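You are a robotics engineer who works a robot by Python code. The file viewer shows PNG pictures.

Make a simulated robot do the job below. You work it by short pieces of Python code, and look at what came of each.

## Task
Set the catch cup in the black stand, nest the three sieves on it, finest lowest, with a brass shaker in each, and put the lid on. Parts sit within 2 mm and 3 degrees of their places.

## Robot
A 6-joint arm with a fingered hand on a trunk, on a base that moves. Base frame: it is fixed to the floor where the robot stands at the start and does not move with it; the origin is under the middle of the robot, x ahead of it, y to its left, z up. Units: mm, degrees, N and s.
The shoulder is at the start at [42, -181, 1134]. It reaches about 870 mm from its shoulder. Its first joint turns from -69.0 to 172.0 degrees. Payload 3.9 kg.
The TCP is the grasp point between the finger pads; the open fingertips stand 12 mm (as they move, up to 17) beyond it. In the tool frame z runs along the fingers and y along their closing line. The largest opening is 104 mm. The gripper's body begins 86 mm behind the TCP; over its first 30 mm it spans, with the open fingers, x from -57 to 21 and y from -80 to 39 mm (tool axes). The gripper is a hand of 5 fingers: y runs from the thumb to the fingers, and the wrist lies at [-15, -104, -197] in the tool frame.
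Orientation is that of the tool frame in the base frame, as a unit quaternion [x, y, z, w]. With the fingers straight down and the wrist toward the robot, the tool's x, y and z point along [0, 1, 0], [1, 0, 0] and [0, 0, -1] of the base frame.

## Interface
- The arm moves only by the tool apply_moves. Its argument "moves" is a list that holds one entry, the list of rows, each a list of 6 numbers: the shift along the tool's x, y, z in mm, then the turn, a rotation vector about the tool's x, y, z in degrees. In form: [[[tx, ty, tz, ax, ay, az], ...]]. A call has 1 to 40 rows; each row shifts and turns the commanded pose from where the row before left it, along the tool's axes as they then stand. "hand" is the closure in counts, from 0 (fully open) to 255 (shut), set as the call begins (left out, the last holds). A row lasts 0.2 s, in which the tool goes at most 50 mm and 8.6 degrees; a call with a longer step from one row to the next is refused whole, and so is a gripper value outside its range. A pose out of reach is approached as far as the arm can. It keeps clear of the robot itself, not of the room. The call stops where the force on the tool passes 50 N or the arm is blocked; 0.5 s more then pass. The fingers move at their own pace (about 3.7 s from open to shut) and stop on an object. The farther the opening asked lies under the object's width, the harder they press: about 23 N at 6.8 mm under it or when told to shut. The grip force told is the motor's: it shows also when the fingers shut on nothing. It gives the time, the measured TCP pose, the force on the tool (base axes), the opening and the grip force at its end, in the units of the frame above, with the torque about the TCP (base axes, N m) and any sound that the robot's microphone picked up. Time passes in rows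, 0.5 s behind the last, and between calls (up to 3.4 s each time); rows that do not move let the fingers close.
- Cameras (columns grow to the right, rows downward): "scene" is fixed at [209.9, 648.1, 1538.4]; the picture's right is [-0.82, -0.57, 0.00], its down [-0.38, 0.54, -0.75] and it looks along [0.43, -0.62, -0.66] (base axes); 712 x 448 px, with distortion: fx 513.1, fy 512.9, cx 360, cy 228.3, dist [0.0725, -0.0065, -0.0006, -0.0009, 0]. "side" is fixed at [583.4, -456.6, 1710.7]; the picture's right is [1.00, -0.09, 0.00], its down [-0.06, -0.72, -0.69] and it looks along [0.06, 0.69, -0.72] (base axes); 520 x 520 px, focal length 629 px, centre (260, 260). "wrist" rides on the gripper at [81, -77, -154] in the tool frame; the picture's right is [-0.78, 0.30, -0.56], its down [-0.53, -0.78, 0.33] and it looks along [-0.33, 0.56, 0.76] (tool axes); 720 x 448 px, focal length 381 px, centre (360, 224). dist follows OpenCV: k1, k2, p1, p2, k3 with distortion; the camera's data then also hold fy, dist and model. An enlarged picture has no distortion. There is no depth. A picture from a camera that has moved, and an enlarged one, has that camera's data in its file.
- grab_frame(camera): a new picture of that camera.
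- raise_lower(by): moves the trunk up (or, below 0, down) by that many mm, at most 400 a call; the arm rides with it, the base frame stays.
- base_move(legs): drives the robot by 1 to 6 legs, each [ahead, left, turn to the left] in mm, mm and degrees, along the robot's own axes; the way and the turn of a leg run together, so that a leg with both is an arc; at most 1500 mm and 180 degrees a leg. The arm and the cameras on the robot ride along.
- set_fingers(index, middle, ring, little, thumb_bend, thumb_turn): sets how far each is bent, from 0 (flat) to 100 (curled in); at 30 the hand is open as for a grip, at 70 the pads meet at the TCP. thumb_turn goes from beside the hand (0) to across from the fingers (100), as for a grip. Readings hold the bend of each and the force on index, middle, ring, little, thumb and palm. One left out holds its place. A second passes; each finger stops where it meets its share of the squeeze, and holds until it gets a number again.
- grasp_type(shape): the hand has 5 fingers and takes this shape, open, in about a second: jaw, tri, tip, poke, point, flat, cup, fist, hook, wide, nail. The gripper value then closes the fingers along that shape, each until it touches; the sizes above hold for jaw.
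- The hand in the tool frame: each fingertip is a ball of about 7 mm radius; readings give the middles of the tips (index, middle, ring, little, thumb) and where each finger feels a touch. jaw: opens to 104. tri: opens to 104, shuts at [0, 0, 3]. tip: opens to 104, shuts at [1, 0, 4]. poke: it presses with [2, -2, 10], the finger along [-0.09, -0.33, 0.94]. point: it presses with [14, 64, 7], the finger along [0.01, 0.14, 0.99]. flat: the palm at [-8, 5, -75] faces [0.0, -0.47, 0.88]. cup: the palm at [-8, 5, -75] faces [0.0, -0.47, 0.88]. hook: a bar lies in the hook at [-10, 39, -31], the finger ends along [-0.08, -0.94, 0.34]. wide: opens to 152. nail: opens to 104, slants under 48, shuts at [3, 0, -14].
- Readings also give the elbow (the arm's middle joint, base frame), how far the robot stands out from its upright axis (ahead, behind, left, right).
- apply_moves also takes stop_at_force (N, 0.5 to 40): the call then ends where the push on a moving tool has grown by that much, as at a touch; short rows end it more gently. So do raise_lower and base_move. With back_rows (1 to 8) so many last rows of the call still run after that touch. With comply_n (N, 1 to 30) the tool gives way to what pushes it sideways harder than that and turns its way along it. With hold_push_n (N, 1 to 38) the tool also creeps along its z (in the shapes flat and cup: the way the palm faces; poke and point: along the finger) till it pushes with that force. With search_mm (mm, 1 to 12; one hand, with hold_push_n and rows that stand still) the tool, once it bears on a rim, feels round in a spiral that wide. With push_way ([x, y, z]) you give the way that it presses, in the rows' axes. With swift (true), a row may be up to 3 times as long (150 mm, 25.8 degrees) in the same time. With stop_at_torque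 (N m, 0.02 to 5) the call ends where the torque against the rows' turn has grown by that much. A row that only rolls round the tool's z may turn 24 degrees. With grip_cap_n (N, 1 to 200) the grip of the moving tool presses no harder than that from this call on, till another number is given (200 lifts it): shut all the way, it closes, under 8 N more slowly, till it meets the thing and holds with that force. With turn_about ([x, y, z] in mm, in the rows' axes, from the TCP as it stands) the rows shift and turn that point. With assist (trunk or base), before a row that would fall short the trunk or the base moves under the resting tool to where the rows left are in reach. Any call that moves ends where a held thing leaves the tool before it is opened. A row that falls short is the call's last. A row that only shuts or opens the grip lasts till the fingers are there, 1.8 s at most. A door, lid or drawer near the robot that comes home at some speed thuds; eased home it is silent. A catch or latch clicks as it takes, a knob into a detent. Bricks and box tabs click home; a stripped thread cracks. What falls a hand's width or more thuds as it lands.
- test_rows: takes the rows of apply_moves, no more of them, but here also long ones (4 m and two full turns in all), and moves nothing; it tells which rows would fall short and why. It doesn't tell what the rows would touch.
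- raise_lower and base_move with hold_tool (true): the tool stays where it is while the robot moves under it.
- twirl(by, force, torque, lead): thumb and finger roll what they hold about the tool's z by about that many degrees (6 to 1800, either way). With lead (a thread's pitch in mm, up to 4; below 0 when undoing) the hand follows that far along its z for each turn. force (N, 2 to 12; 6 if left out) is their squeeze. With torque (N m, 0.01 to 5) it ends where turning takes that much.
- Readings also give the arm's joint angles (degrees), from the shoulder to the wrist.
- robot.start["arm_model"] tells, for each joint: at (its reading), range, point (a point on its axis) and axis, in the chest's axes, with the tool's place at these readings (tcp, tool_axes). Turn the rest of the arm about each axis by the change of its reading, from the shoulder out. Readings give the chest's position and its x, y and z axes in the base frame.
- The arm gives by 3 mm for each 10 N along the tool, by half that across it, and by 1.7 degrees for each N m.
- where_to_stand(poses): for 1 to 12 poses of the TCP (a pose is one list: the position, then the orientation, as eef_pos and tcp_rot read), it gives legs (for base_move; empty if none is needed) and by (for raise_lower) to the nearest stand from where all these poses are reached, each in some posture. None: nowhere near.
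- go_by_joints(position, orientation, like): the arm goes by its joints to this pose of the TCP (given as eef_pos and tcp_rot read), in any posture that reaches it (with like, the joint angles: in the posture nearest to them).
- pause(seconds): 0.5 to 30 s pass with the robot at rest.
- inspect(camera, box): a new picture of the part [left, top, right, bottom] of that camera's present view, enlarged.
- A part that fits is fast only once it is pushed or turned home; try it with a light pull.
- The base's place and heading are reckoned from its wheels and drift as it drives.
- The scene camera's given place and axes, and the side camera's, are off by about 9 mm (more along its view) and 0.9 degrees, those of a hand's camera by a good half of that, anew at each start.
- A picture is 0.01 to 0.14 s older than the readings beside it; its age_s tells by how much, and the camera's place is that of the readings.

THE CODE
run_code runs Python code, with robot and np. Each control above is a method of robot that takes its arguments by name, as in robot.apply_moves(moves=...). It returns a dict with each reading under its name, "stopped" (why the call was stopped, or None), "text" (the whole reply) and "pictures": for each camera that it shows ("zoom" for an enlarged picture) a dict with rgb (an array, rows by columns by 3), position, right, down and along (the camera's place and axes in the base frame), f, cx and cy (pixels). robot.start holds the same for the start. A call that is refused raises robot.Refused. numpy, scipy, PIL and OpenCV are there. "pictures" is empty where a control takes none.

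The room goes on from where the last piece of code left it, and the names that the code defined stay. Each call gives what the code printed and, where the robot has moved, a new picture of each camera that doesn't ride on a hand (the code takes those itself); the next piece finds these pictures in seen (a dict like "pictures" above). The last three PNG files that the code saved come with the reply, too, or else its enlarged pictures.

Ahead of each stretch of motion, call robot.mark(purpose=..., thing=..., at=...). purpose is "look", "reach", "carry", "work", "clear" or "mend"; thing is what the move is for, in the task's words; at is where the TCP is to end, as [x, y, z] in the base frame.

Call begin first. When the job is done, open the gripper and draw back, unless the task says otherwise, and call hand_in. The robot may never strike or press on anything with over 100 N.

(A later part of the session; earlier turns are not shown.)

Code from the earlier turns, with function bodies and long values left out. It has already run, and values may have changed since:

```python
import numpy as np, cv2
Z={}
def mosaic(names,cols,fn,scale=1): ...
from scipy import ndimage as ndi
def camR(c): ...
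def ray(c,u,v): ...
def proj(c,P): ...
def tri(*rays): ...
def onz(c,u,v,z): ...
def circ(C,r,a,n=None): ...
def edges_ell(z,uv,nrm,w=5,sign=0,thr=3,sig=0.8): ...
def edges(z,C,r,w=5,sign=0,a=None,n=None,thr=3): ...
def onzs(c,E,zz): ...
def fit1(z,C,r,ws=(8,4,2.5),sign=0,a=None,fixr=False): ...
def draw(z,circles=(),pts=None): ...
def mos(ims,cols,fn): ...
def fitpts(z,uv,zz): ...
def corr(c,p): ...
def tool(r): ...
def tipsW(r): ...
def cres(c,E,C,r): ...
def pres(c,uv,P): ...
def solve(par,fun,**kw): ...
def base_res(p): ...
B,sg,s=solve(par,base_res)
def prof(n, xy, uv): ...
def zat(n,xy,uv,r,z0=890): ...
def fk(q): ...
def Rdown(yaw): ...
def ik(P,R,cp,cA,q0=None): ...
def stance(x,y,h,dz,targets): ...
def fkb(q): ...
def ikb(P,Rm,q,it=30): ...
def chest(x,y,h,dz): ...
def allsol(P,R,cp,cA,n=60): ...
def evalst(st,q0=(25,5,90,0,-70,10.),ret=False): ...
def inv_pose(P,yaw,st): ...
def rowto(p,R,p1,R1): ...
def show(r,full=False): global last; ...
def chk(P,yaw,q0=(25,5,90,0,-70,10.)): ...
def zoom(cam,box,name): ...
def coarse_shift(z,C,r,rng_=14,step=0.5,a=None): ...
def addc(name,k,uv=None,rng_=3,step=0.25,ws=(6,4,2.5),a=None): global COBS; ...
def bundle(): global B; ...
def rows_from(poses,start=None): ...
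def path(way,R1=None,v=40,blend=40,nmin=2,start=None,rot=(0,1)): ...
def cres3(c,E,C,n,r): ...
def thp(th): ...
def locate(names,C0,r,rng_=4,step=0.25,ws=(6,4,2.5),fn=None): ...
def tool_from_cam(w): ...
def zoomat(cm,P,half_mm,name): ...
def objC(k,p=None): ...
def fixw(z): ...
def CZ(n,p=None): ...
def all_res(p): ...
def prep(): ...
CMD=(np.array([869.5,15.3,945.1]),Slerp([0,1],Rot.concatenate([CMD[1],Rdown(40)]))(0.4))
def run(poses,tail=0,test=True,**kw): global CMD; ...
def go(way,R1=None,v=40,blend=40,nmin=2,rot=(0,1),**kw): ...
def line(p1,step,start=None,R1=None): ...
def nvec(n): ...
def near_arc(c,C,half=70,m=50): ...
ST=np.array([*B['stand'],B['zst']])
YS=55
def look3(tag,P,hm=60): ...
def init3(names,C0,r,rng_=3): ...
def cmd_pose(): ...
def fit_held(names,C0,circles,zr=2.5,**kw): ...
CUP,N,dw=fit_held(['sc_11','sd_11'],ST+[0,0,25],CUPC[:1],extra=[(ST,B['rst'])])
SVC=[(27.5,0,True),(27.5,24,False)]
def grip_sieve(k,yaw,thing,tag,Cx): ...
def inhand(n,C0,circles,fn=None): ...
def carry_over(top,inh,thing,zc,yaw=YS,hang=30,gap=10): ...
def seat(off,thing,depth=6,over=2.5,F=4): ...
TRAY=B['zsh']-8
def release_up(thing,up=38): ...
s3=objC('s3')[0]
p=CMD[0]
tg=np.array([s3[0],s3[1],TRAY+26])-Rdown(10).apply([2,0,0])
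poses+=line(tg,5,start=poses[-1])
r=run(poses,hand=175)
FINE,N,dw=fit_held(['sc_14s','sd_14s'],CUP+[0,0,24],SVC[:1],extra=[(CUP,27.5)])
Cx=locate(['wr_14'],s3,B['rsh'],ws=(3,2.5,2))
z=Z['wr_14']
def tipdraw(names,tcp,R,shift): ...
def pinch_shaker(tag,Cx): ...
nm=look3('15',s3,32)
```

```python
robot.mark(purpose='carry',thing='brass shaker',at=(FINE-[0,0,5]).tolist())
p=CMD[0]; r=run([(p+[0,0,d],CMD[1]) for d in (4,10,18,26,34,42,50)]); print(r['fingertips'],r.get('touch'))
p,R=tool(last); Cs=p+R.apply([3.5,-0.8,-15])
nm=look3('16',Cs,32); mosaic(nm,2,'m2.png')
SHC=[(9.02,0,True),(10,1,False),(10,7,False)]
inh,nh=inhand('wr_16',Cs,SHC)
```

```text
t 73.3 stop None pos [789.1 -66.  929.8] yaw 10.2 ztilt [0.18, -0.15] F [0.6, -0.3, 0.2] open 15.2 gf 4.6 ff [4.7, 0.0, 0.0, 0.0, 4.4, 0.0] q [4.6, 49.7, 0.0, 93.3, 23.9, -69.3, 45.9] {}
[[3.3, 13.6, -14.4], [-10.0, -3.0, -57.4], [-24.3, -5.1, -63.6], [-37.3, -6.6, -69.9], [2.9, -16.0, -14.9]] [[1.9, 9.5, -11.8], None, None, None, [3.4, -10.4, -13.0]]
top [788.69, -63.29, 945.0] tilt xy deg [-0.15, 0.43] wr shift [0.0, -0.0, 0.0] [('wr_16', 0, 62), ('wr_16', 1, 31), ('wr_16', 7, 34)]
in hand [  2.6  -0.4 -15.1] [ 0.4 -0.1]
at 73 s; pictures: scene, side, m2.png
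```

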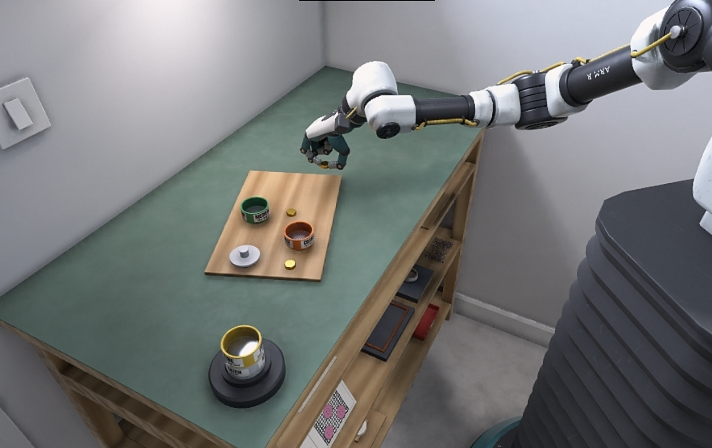

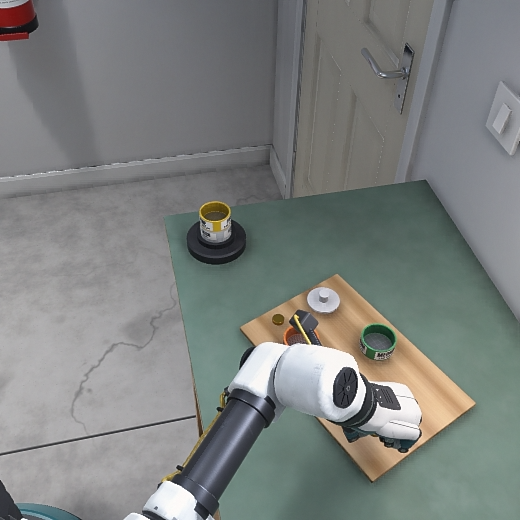

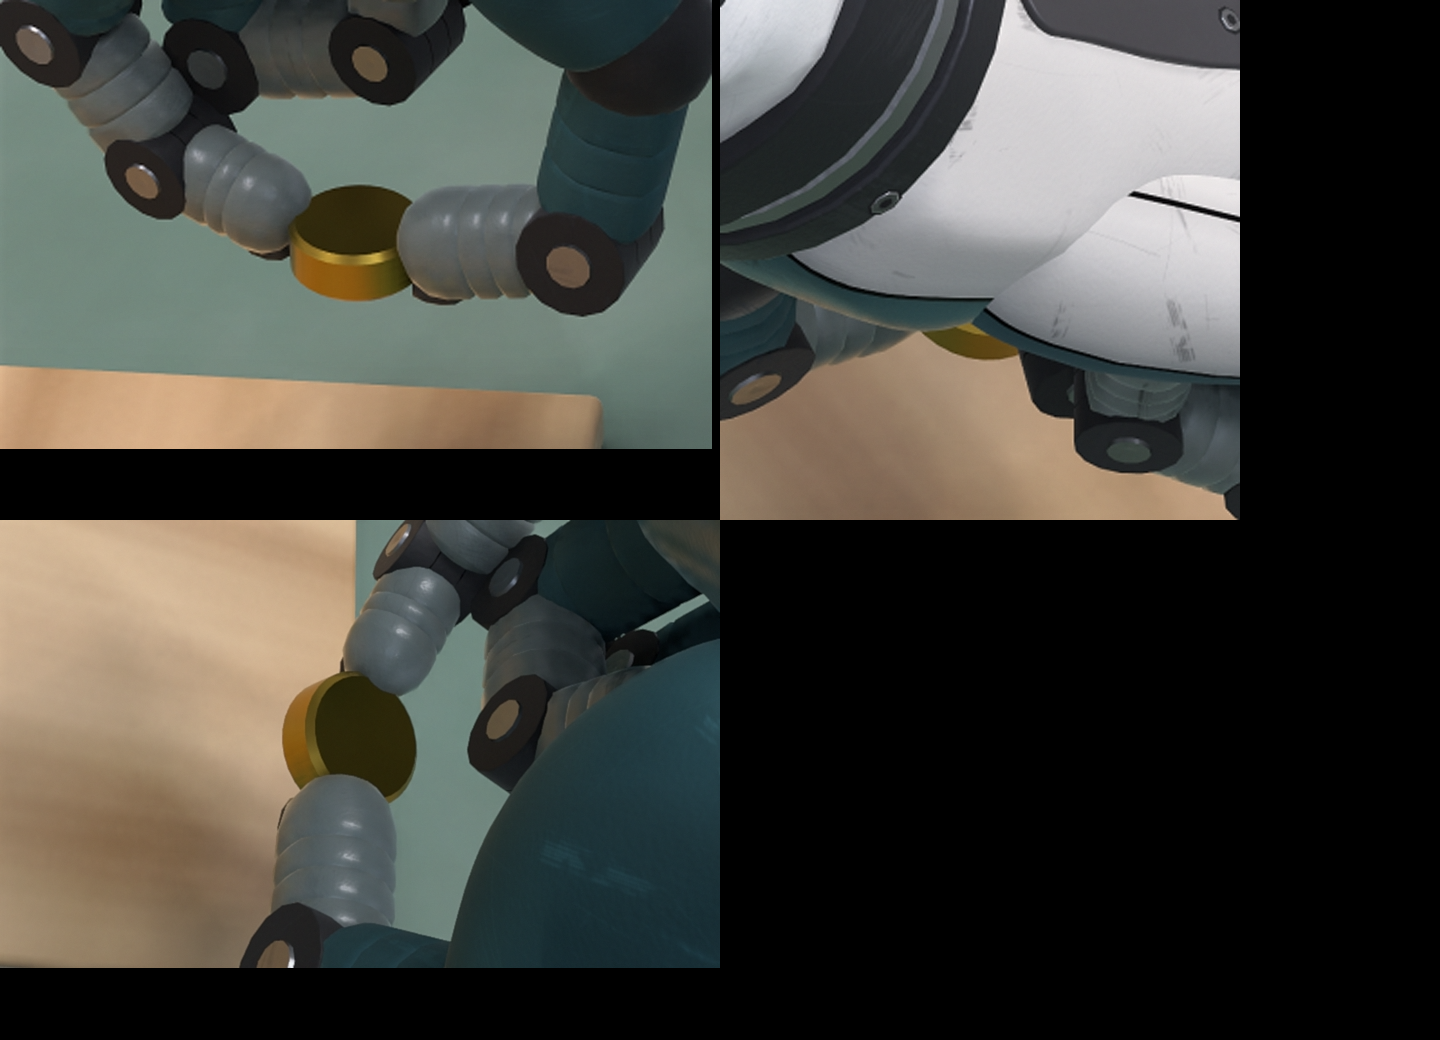

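```python
def carry_shaker(top,inh,lift=False):
    tg=np.array(top)+[0,0,7.0]-Rdown(YS).apply(inh); p=CMD[0]
    robot.mark(purpose='carry',thing='brass shaker',at=tg.tolist())
    poses=[(p+[0,0,d],CMD[1]) for d in (4,10,18,26)] if lift else []
    st=poses[-1] if lift else CMD
    d=(tg-p)[:2]; d/=np.linalg.norm(d); zc=tg[2]+45
    poses+=path([[p[0]+(0 if lift else 20)*d[0],p[1]+(0 if lift else 20)*d[1],965],[tg[0]-110*d[0],tg[1]-110*d[1],zc],[tg[0],tg[1],zc],tg+[0,0,18]],Rdown(YS),v=30,blend=45,start=st)
    poses+=line(tg+[0,0,9],4.5,start=poses[-1]); r=run(poses); print(r['fingertips'])
def check_shaker(tag,top,inh):
    p,R=tool(last); nm=look3(tag,np.array(top)+[0,0,8],45)
    C,N,dw=fit_held([nm[0],nm[2]],p+R.apply(inh),SHC,extra=[(top,27.5)],rng_=2)
    Cw=locate([nm[2]],top,27.5,rng_=3)[0]
    print('off',C-top,'by wrist',C+dw-Cw); return C+dw-Cw
carry_shaker(FINE,inh); off=check_shaker('17',FINE,inh)
```

```text
t 79.3 stop None pos [600.5 373.  961.4] yaw 54.8 ztilt [-0.29, -0.15] F [0.5, -0.2, 0.4] open 16.1 gf 5.4 ff [5.3, 0.0, 0.0, 0.1, 5.2, 0.1] q [45.4, -10.2, 0.0, 63.5, -7.7, -72.0, 0.2] {}
[[3.3, 13.6, -14.4], [-10.0, -3.0, -57.4], [-24.3, -5.1, -63.6], [-37.3, -6.6, -69.9], [2.3, -16.2, -14.9]]
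top [594.72, 377.97, 983.72] tilt xy deg [-0.71, -0.94] wr shift [4.66, -3.48, -8.36] [('sc_17', 0, 64), ('sc_17', 1, 42), ('sc_17', 7, 47), ('wr_17', 0, 68), ('wr_17', 1, 33), ('wr_17', 7, 32)]
wr_17 [597.75, 372.55, 960.81] 27.95 54 0.16
off [-4.6  4.8 22.9] by wrist [ 1.6  1.9 14.5]
at 79 s; pictures: scene, side, m1.png
```

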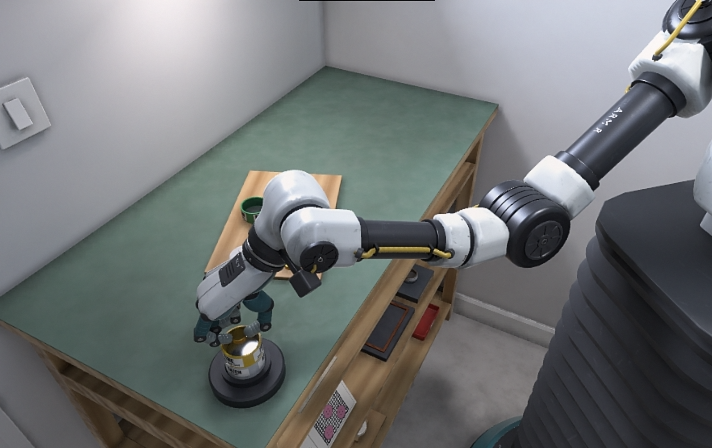

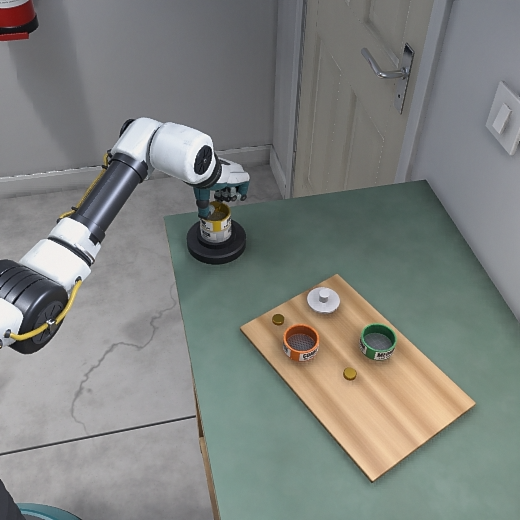

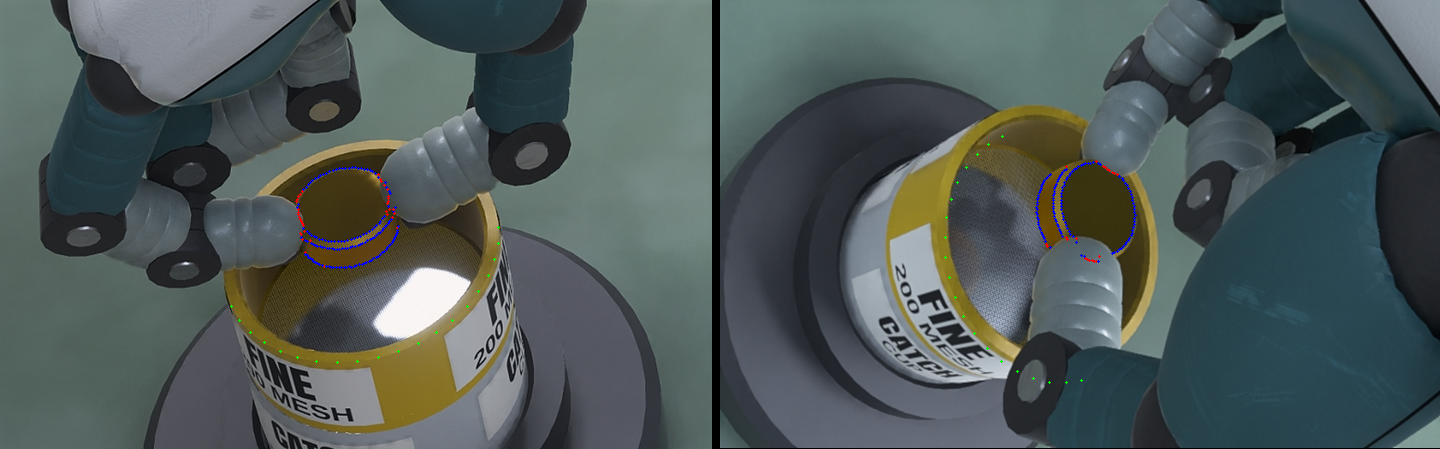

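```python
def check_shaker(tag,top,inh):
    p,R=tool(last); nm=look3(tag,np.array(top)+[0,0,8],45)
    C=locate([nm[0]],p+R.apply(inh),9.02,rng_=3,ws=(3,2.5,2))[0]; print('off',C-top); return C-top
def drop_in(off,tag,top):
    tg=CMD[0]-[off[0],off[1],off[2]-6.5]
    robot.mark(purpose='carry',thing='brass shaker',at=tg.tolist())
    r=run(line(tg,2),stop_at_force=2); print(r.get('touch'))
    zoomat('sc',top,45,'sc_'+tag+'a')
    robot.mark(purpose='clear',thing='brass shaker',at=(tg+[0,0,40]).tolist())
    r=run([],tail=2,hand=192); print(r['fingertips'])
    nm=look3(tag,top,45); mosaic(['sc_'+tag+'a']+nm,2,'m2.png')
off=check_shaker('17',FINE,inh)
drop_in(off,'18',FINE)
```

```text
sc_17 [599.56, 374.54, 976.47] 9.09 76 0.13
off [ 0.2  1.4 15.7]
t 80.8 stop None pos [600.9 372.2 950.5] yaw 54.8 ztilt [-0.21, -0.29] F [0.6, 1.1, 0.2] open 16.1 gf 4.9 ff [5.4, 0.0, 0.0, 0.0, 5.2, 0.0] q [44.7, -10.0, 0.0, 63.1, -7.6, -70.8, 0.1] {}
   cmd now [601.3 371.1 951.9] 0.35
[[1.7, 8.5, -11.1], None, None, None, [2.0, -11.5, -12.6]]
t 82.4 stop None pos [601.1 372.2 951. ] yaw 54.8 ztilt [-0.32, -0.26] F [-0.2, -0.2, 0.2] open 25.5 gf 0.1 ff [0.2, 0.1, 0.0, 0.0, 0.0, 0.1] q [44.7, -10.0, 0.0, 63.1, -7.5, -70.8, 0.1] {'mean force': [-0.11, -0.02, -0.26]}
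[[2.1, 20.1, -13.5], [-9.2, -4.1, -49.3], [-23.5, -7.4, -58.2], [-35.5, -7.4, -63.4], [2.6, -20.5, -15.9]]
at 82 s; pictures: scene, side, m2.png
```

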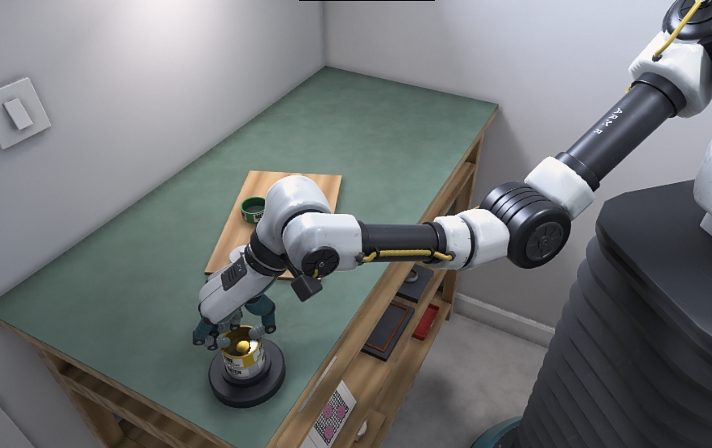

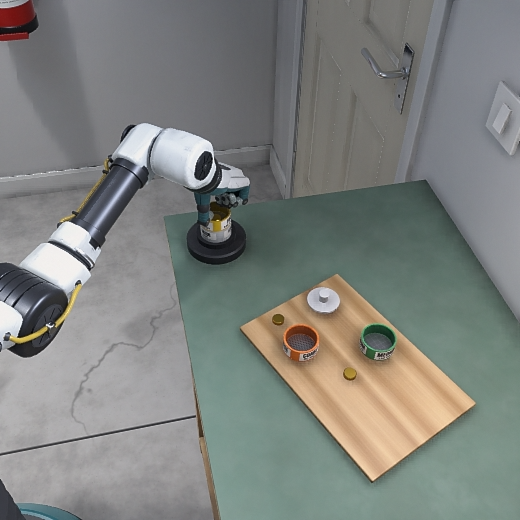

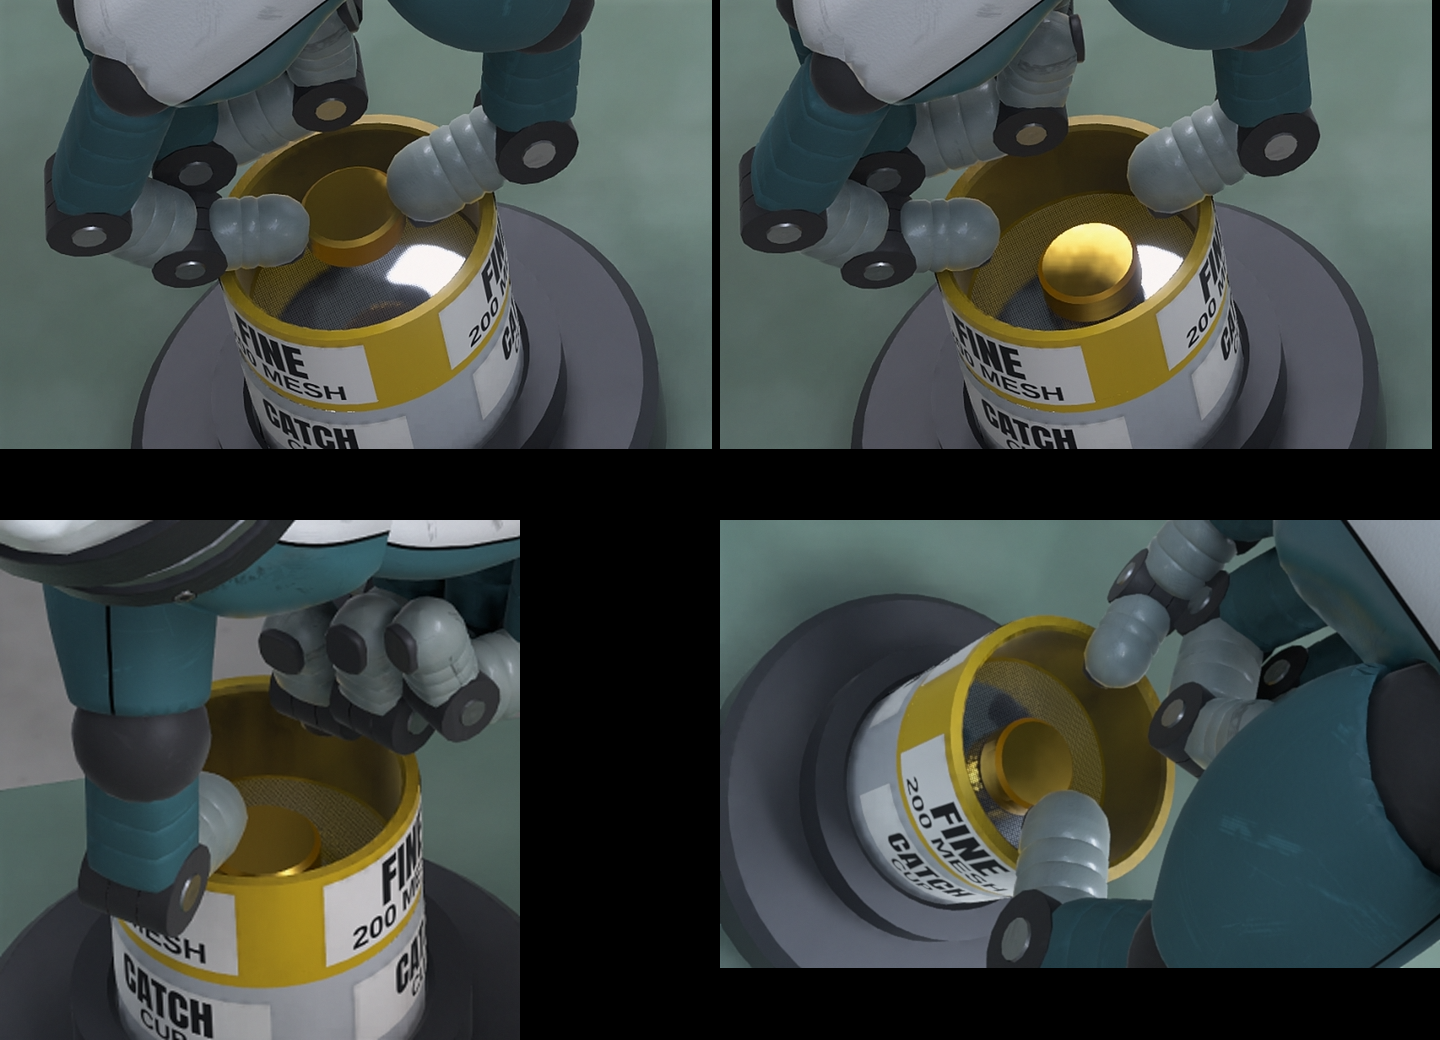

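```python
def up_and_reach(k,yaw,thing,tag,shape='tri',hand=55,C=None,above=20):
    p=CMD[0]; run([(p+[0,0,d],CMD[1]) for d in (5,13,25,37,45)])
    C=objC(k)[0] if C is None else C
    robot.mark(purpose='reach',thing=thing,at=(C-[0,0,6.5]).tolist())
    show(robot.grasp_type(shape=shape))
    p=CMD[0]; d=(C-p)[:2]; d/=np.linalg.norm(d)
    poses=path([[p[0]+90*d[0],p[1]+90*d[1],p[2]+8],[C[0],C[1],C[2]+70],C+[0,0,above+10]],Rdown(yaw),v=36,blend=55,start=CMD); poses+=line(C+[0,0,above],5,start=poses[-1])
    r=run(poses,hand=hand); print(r['fingertips'])
    zoomat('wr',C,55,tag); print(Z[tag]['tcp'])
def stack_top(tag,guess,below):
    for cm in ['sc','sd']: zoomat(cm,np.array(guess)-[0,0,14],45,cm+'_'+tag)
    C,N,dw=fit_held(['sc_'+tag,'sd_'+tag],guess,SVC[:1],extra=[(below,27.5)]); print('top-stand',np.round(C-ST,2).tolist()); return C
up_and_reach('med',25,'medium sieve','wr_19')
Cx=locate(['wr_19'],objC('med')[0],B['r'],fn='m2.png')
FINE=stack_top('19s',FINE,CUP)
```

```text
t 83.8 stop None pos [601.4 371.8 996.2] yaw 54.8 ztilt [-0.32, -0.26] F [-0.5, 1.1, -0.3] open 25.9 gf 0.1 ff [0.0, 0.0, 0.0, 0.0, 0.1, 0.0] q [47.3, -10.5, 0.0, 67.0, -7.7, -77.4, -0.2] {}
t 84.7 stop None pos [601.6 372.  996.3] yaw 54.8 ztilt [-0.32, -0.26] F [-0.5, -0.3, 0.0] open 93.7 gf 0.1 ff [0.0, 0.0, 0.0, 0.0, 0.1, 0.0] q [47.4, -10.5, 0.0, 67.0, -7.7, -77.3, -0.2] {}
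t 89.3 stop None pos [837.5 104.2 940.6] yaw 25.3 ztilt [0.04, -0.16] F [0.3, 0.0, 0.9] open 82.6 gf 0.1 ff [0.0, 0.0, 0.1, 0.0, 0.0, 0.0] q [41.5, 24.6, 0.0, 59.7, 10.4, -66.5, 13.3] {}
[[9.2, 47.6, 3.6], [-9.6, 48.4, 4.1], [-24.0, -7.1, -56.6], [-36.0, -8.9, -62.1], [1.3, -48.7, 3.1]]
[838.  104.3 941.2]
wr_19 [838.02, 103.12, 919.78] 27.53 86 0.05
top [599.57, 373.48, 960.81] tilt xy deg [-0.04, 0.02] wr shift [0.0, 0.0, 0.0] [('sc_19s', 0, 90), ('sd_19s', 0, 90)]
top-stand [-0.23, -0.25, 48.97]
at 89 s; pictures: scene, side, m2.png, m1.png
```

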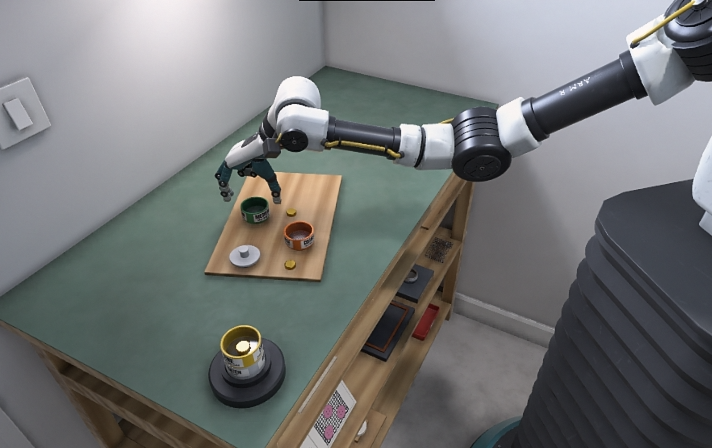

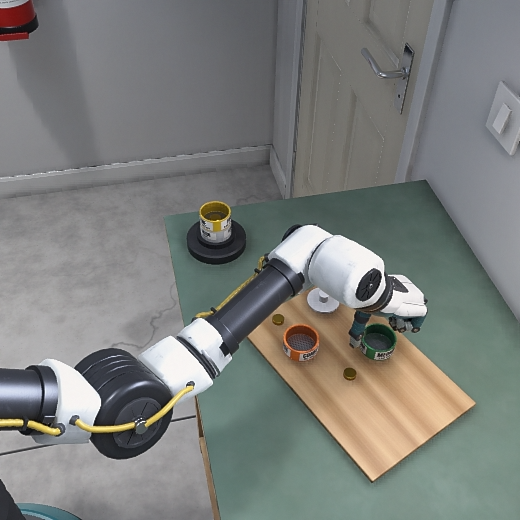

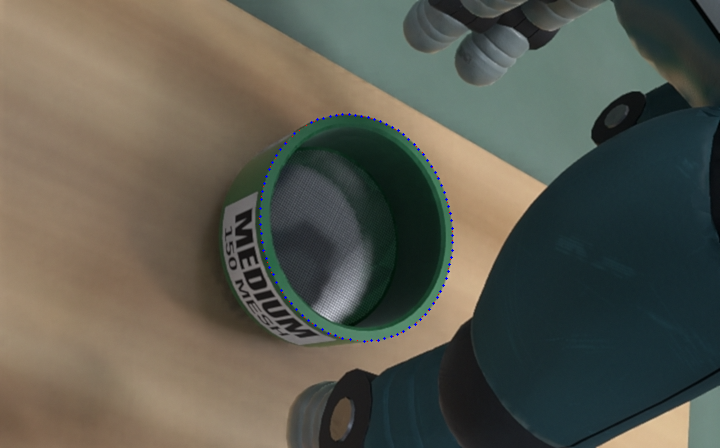

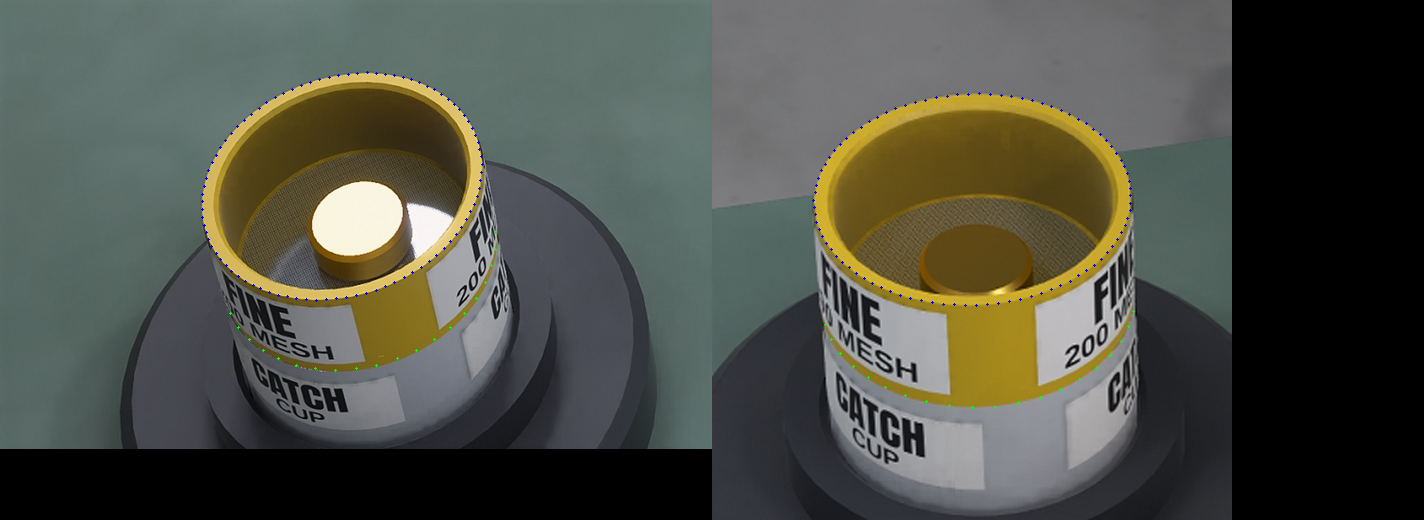

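```python
inh,nh=grip_sieve('med',25,'medium sieve','wr_19',Cx)
assert 44<last['opening']<51 and np.abs(np.degrees(nh[:2])).max()<4
inh=0.5*(inh+np.array([0,-0.8,-5]))
carry_over(FINE,inh,'medium sieve',1038)
nm=look3('20',FINE+[0,0,18],52); p,R=tool(last)
C,N,dw=fit_held(nm,p+R.apply(inh),SVC,extra=[(FINE,27.5)]); print('bottom-target',np.round(C-30*N-FINE,2).tolist())
```

```text
t 90.8 stop None pos [839.1 102.1 915.3] yaw 25.3 ztilt [0.04, -0.16] F [-0.6, 0.7, 0.5] open 82.6 gf 0.1 ff [0.1, 0.0, 0.1, 0.0, 0.1, 0.0] q [41.0, 24.0, 0.0, 55.6, 10.2, -62.1, 12.9] {}
   cmd now [838.5 102.2 914. ] 0.24
t 93.3 stop None pos [838.6 102.1 915.1] yaw 25.3 ztilt [0.04, -0.16] F [-0.2, 0.0, 0.4] open 47.5 gf 10.0 ff [4.6, 5.0, 0.0, 0.0, 9.4, 0.0] q [40.9, 24.0, 0.0, 55.9, 10.1, -62.1, 13.0] {'mean force': [-0.1, 0.06, -0.07]}
[[8.2, 29.9, 4.3], [-9.3, 28.7, 4.6], [-24.7, -6.9, -62.9], [-36.1, -7.5, -67.7], [-0.4, -34.4, 2.7]] [[8.8, 24.8, 3.6], [-6.2, 23.9, 3.6], None, None, [1.0, -27.7, 3.1]]
top [839.04, 102.7, 916.17] tilt xy deg [-4.21, -0.21] wr shift [0.0, 0.0, -0.0] [('wr_19g', 0, 48), ('wr_19g', 24, 17)]
in hand [ 0.1  0.6 -1.4] [ 1.5 -4. ]
t 98.2 stop None pos [599.5 374.  997.4] yaw 54.8 ztilt [-0.29, -0.15] F [-0.3, -0.6, 0.4] open 47.5 gf 10.3 ff [4.6, 4.9, 0.0, 0.0, 9.4, 0.0] q [47.4, -10.8, 0.0, 66.9, -7.9, -77.3, 0.0] {}
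top [596.44, 375.77, 1002.08] tilt xy deg [-2.59, 0.3] wr shift [3.52, 0.03, -5.5] [('sc_20', 0, 28), ('sc_20', 24, 21), ('sd_20', 0, 32), ('sd_20', 24, 8), ('wr_20', 0, 35), ('wr_20', 24, 31)]
bottom-target [-1.77, 2.13, 11.31]
at 98 s; pictures: scene, side, m1.png
```

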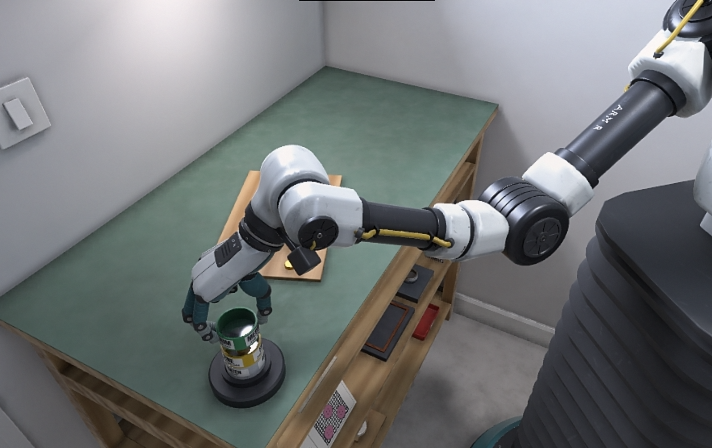

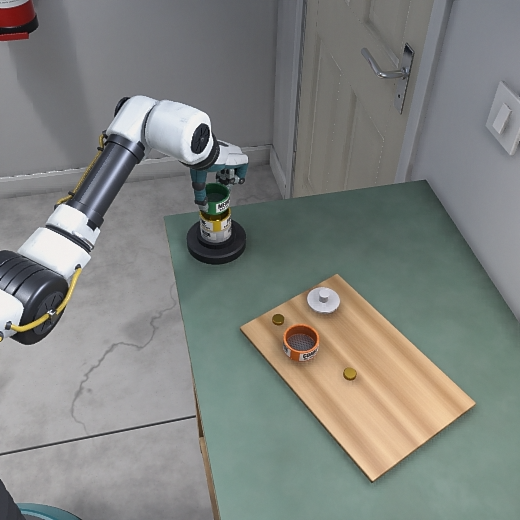

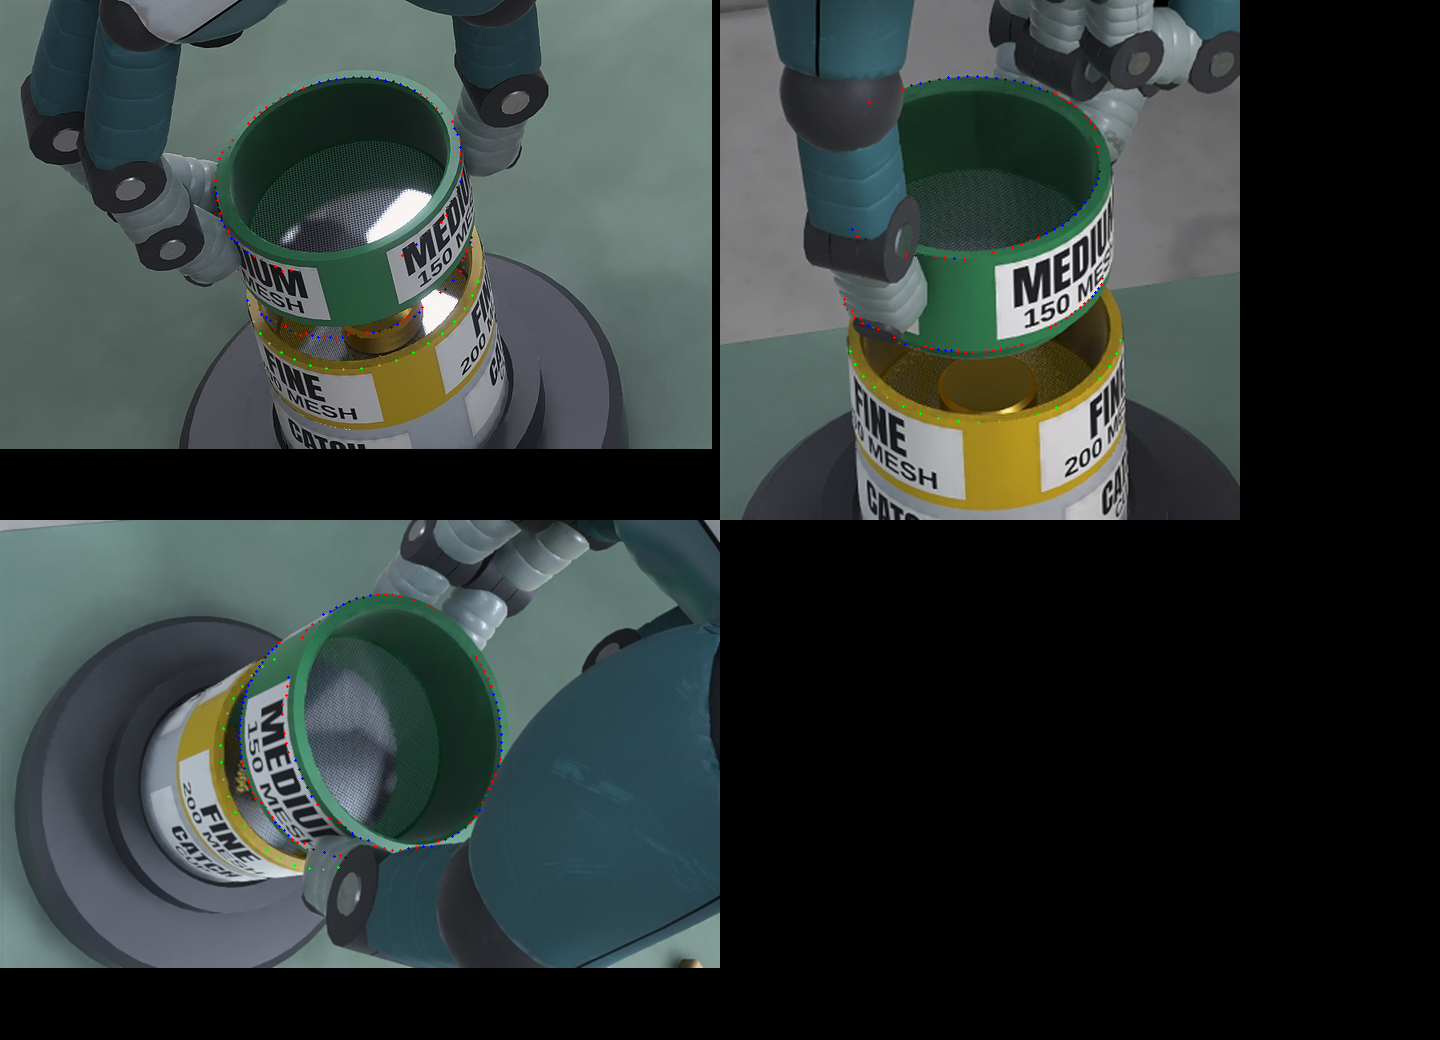

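```python
print(fit1(CZ('sc_19s'),FINE,25.3,ws=(2.5,2,2))[:2],fit1(CZ('sc_11'),CUP,25.3,ws=(2.5,2,2))[:2])
def _cs(z,C,r,rng_=3,step=0.25,a=None):
    if r<20: return coarse_shift(z,C,r,rng_,step,a)
    a=np.linspace(0,2*np.pi,72,endpoint=False); C=np.array(C,float)
    im=z['rgb'].astype(float); H,W=im.shape[:2]
    gx=np.stack([ndi.gaussian_filter(im[...,k],1.3,order=(0,1)) for k in range(3)],-1); gy=np.stack([ndi.gaussian_filter(im[...,k],1.3,order=(1,0)) for k in range(3)],-1)
    def PP(e): return np.concatenate([circ(C,r,a+e),circ(C,RI,a+e),circ(C-[0,0,24],r,near_arc(z,C,70,36)+e)])
    P=PP(0); t=proj(z,PP(0.01))-proj(z,P); t/=np.linalg.norm(t,axis=1)[:,None]; nr=np.stack([t[:,1],-t[:,0]],1); best=(-1,None)
    for dx in np.arange(-rng_,rng_+.01,step):
        for dy in np.arange(-rng_,rng_+.01,step):
            q=proj(z,P+[dx,dy,0]).astype(int); ok=(q[:,0]>=0)&(q[:,0]<W)&(q[:,1]>=0)&(q[:,1]<H); q=q[ok]
            g=np.linalg.norm(gx[q[:,1],q[:,0]]*nr[ok,:1]+gy[q[:,1],q[:,0]]*nr[ok,1:],axis=1); s_=np.sqrt(np.minimum(g,15)).sum()
            if s_>best[0]: best=(s_,C+[dx,dy,0])
    return best[1]
RI=fit1(CZ('sc_19s'),FINE,25.3,ws=(2.5,2,2))[1]
SVC=[(27.5,0,True),(27.5,24,False),(RI,0,True)]
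C,N,dw=fit_held(nm,p+R.apply([0,-0.8,-5]),SVC,extra=[(FINE,27.5)],ws=(3.5,3,2.5,2.5)); print('bottom-target',np.round(C-30*N-FINE,2).tolist())
```

```text
(array([599.6, 373.4, 960.8]), np.float64(25.21182184164358)) (array([600. , 373.3, 936.8]), np.float64(25.175814583642545))
top [598.17, 374.18, 1003.18] tilt xy deg [0.52, -0.09] wr shift [-0.52, 0.13, -0.39] [('sc_20', 0, 86), ('sc_20', 24, 45), ('sc_20', 0, 78), ('sd_20', 0, 51), ('sd_20', 24, 38), ('sd_20', 0, 51), ('wr_20', 0, 60), ('wr_20', 24, 35), ('wr_20', 0, 54)]
bottom-target [-1.67, 0.75, 12.37]
at 98 s; pictures: m1.png
```

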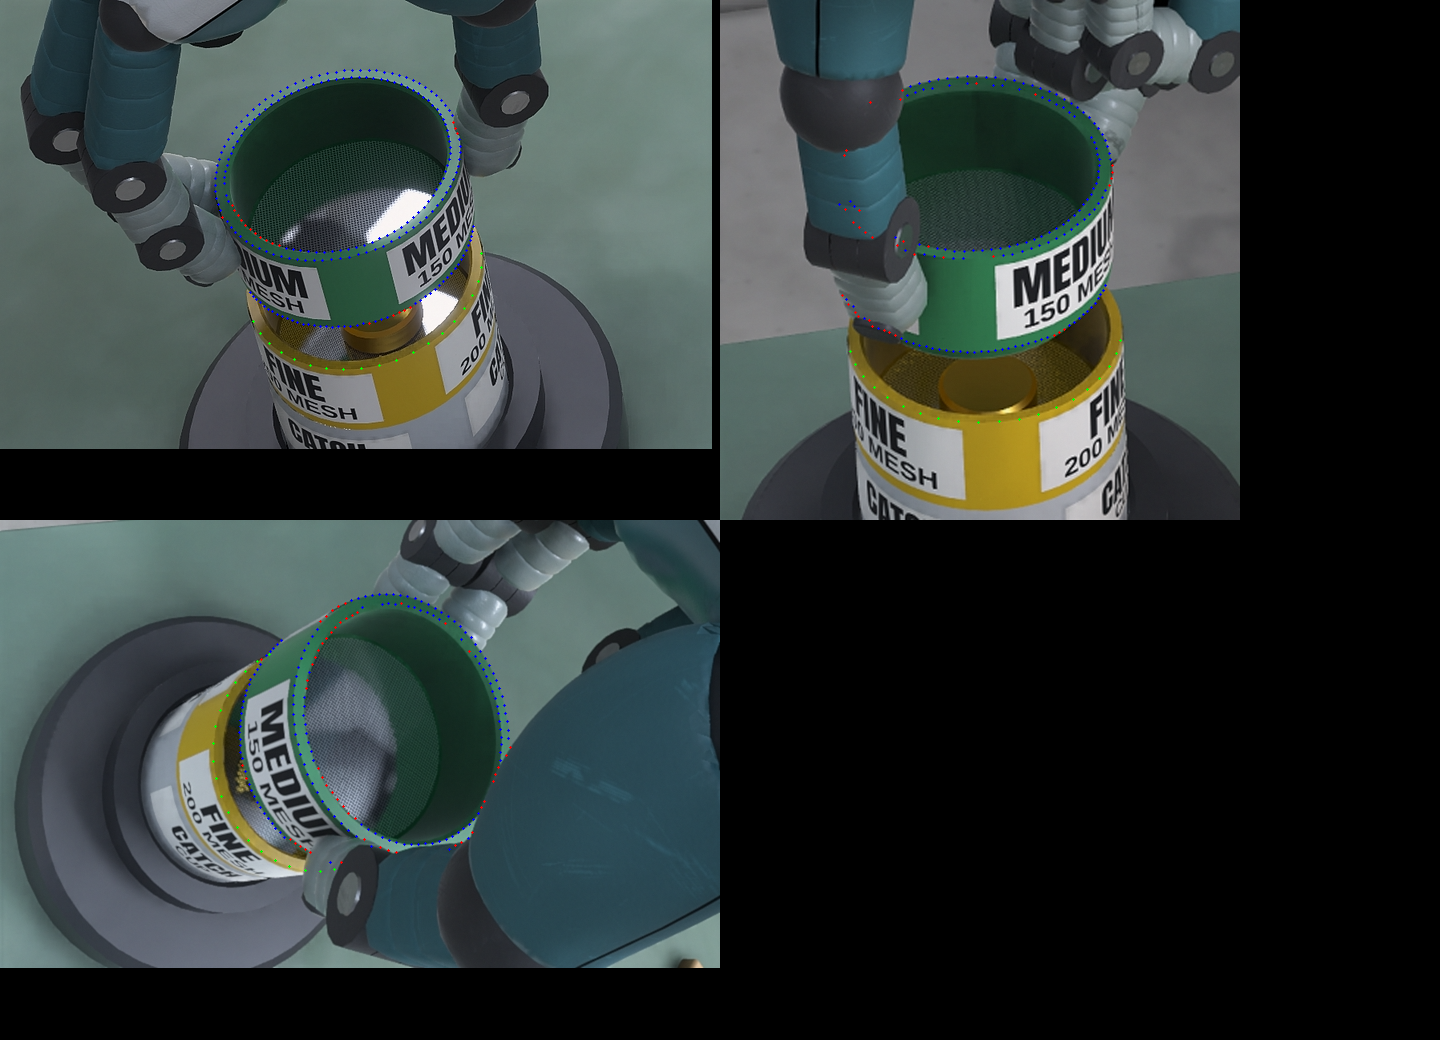

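```python
WS=(3.5,3,2.5,2.5)
seat(C-30*N-FINE,'medium sieve')
nm=look3('21',FINE+[0,0,12],50)
C,N,dw=fit_held(nm,FINE+[0,0,24],SVC,extra=[(FINE,27.5)],ws=WS); print('top-target',np.round(C-FINE,2).tolist())
```

```text
t 101.2 stop None pos [602.1 372.9 978.7] yaw 54.8 ztilt [-0.25, -0.04] F [0.0, 0.3, 1.9] open 47.5 gf 9.8 ff [4.7, 5.4, 0.0, 0.0, 9.3, 0.0] q [46.1, -10.4, 0.0, 65.5, -7.6, -74.5, 0.0] {}
top [599.64, 373.2, 984.78] tilt xy deg [-0.02, -0.02] wr shift [0.05, -0.19, -0.38] [('sc_21', 0, 86), ('sc_21', 24, 43), ('sc_21', 0, 75), ('sd_21', 0, 47), ('sd_21', 24, 38), ('sd_21', 0, 51), ('wr_21', 0, 62), ('wr_21', 24, 36), ('wr_21', 0, 59)]
top-target [0.07, -0.28, 23.97]
at 101 s; pictures: scene, side, m1.png
```

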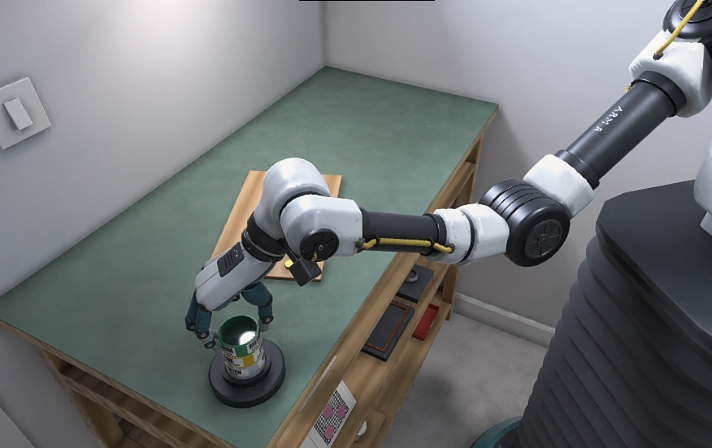

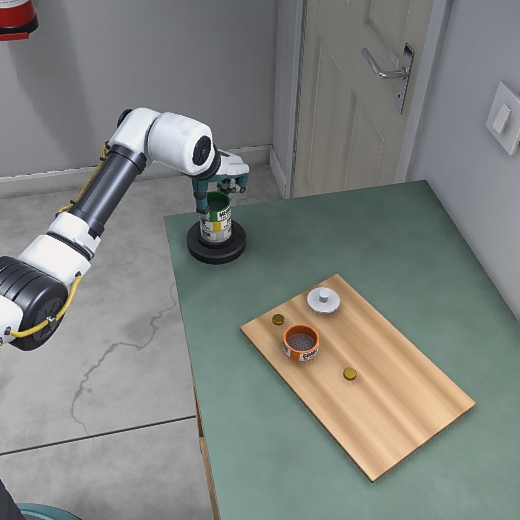

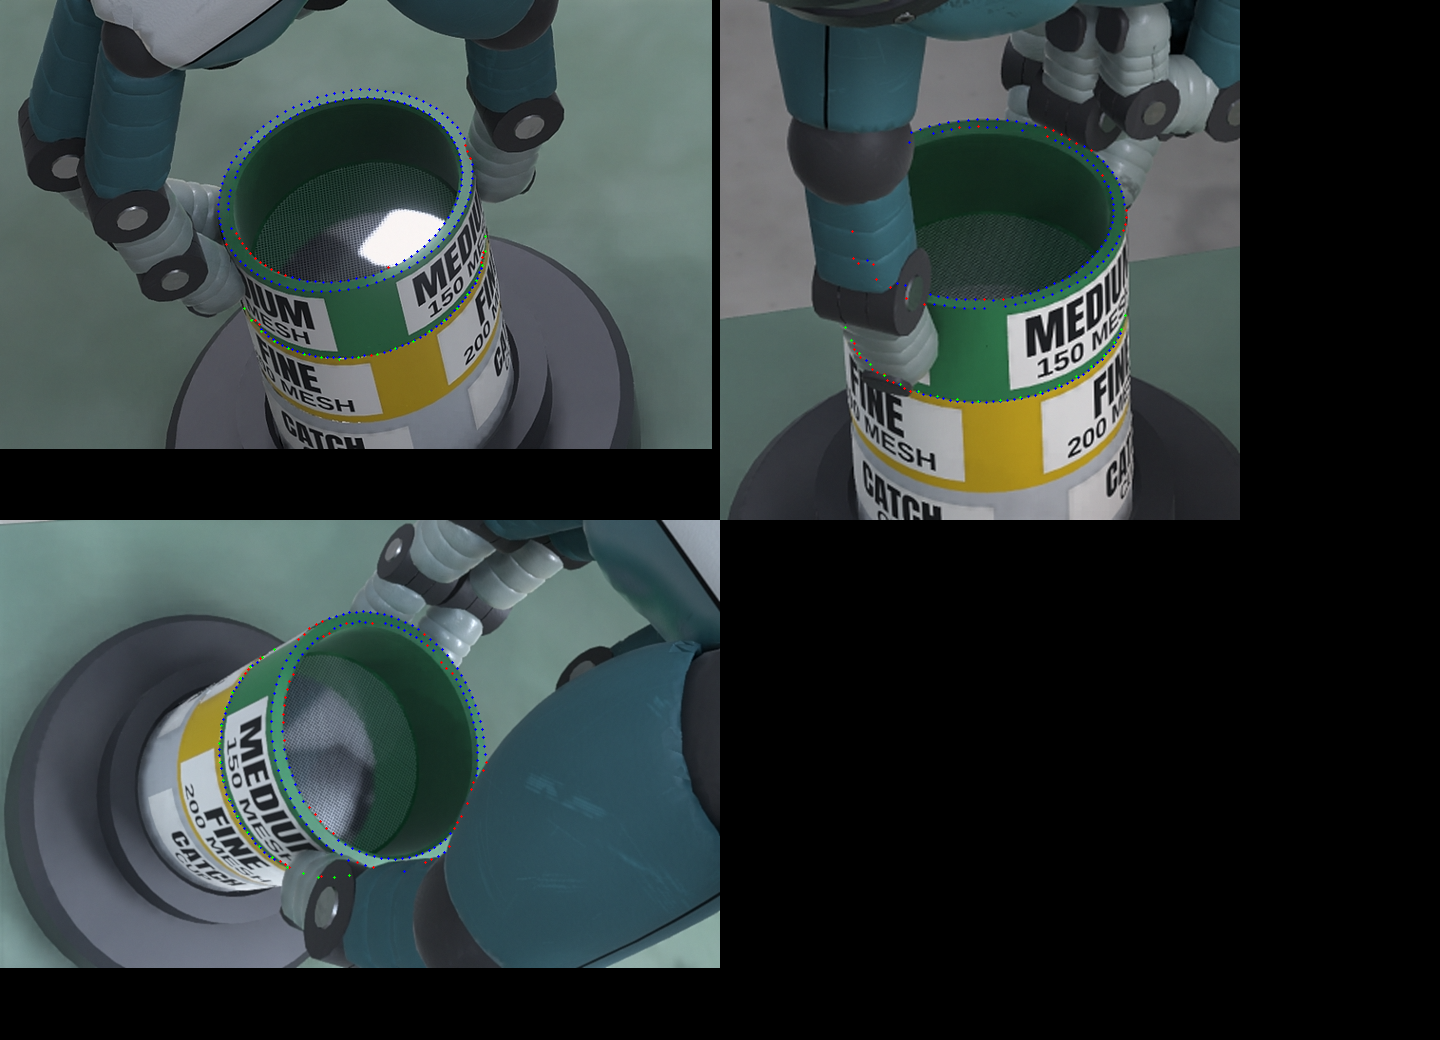

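```python
def stack_top(tag,guess,below):
    for cm in ['sc','sd']: zoomat(cm,np.array(guess)-[0,0,14],45,cm+'_'+tag)
    C,N,dw=fit_held(['sc_'+tag,'sd_'+tag],guess,SVC,extra=[(below,27.5)],ws=WS); print('top-stand',np.round(C-ST,2).tolist()); return C
def reach_shaker(k,yaw,tag):
    s=objC(k)[0]
    robot.mark(purpose='reach',thing='brass shaker',at=[s[0],s[1],TRAY-6])
    show(robot.grasp_type(shape='nail'))
    p=CMD[0]; tg=np.array([s[0],s[1],TRAY+18])-Rdown(yaw).apply([2.3,0,0]); d=(tg-p)[:2]; d/=np.linalg.norm(d)
    poses=path([[p[0]+105*d[0],p[1]+105*d[1],p[2]+5],[tg[0]-10*d[0],tg[1]-10*d[1],985],tg+[0,0,12]],Rdown(yaw),v=34,blend=50,start=CMD); poses+=line(tg,5,start=poses[-1]); print(len(poses))
    r=run(poses,hand=175); print(r['fingertips'])
    zoomat('wr',s+[0,0,12],42,tag); return locate([tag],s,B['rsh'],ws=(3,2.5,2),fn='m2.png')
release_up('medium sieve')
Cx=reach_shaker('s2',35,'wr_22')
MED=stack_top('22s',FINE+[0,0,24],FINE)
```

```text
t 102.8 stop None pos [599.6 372.9 974.5] yaw 54.8 ztilt [-0.4, -0.11] F [0.5, -0.2, -0.1] open 81.0 gf 0.1 ff [0.0, 0.1, 0.0, 0.1, 0.1, 0.0] q [46.1, -10.4, 0.0, 65.3, -7.7, -74.3, 0.0] {'mean force': [0.15, 0.28, 0.96]}
t 104.5 stop None pos [ 600.6  372.3 1015.1] yaw 54.8 ztilt [-0.29, -0.15] F [-0.3, 0.4, -0.3] open 81.0 gf 0.0 ff [0.0, 0.1, 0.0, 0.0, 0.0, 0.1] q [48.7, -10.6, 0.0, 67.9, -7.7, -79.6, -0.2] {}
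t 105.4 stop None pos [ 600.8  372.7 1015.4] yaw 54.8 ztilt [-0.4, -0.11] F [0.6, 0.1, 0.3] open 97.2 gf 0.1 ff [0.0, 0.0, 0.1, 0.1, 0.0, 0.1] q [48.8, -10.6, 0.0, 67.8, -7.7, -79.5, -0.2] {}
20
t 109.9 stop None pos [786.9  55.6 907.5] yaw 35.1 ztilt [-0.21, -0.15] F [-0.1, 0.4, 0.4] open 33.1 gf 0.1 ff [0.0, 0.0, 0.0, 0.0, 0.0, 0.0] q [23.0, 32.2, 0.0, 80.0, 24.1, -67.5, 10.0] {}
[[1.7, 23.6, -14.1], [-9.2, -4.1, -46.8], [-25.0, -6.9, -56.2], [-37.1, -8.1, -62.2], [0.4, -25.5, -15.2]]
wr_22 [785.01, 57.22, 897.85] 8.96 90 0.05
top [599.35, 373.18, 984.84] tilt xy deg [0.01, 0.01] wr shift [0.0, 0.0, 0.0] [('sc_22s', 0, 90), ('sc_22s', 24, 42), ('sc_22s', 0, 81), ('sd_22s', 0, 85), ('sd_22s', 24, 50), ('sd_22s', 0, 79)]
top-stand [-0.45, -0.56, 73.0]
at 110 s; pictures: scene, side, m2.png, m1.png
```

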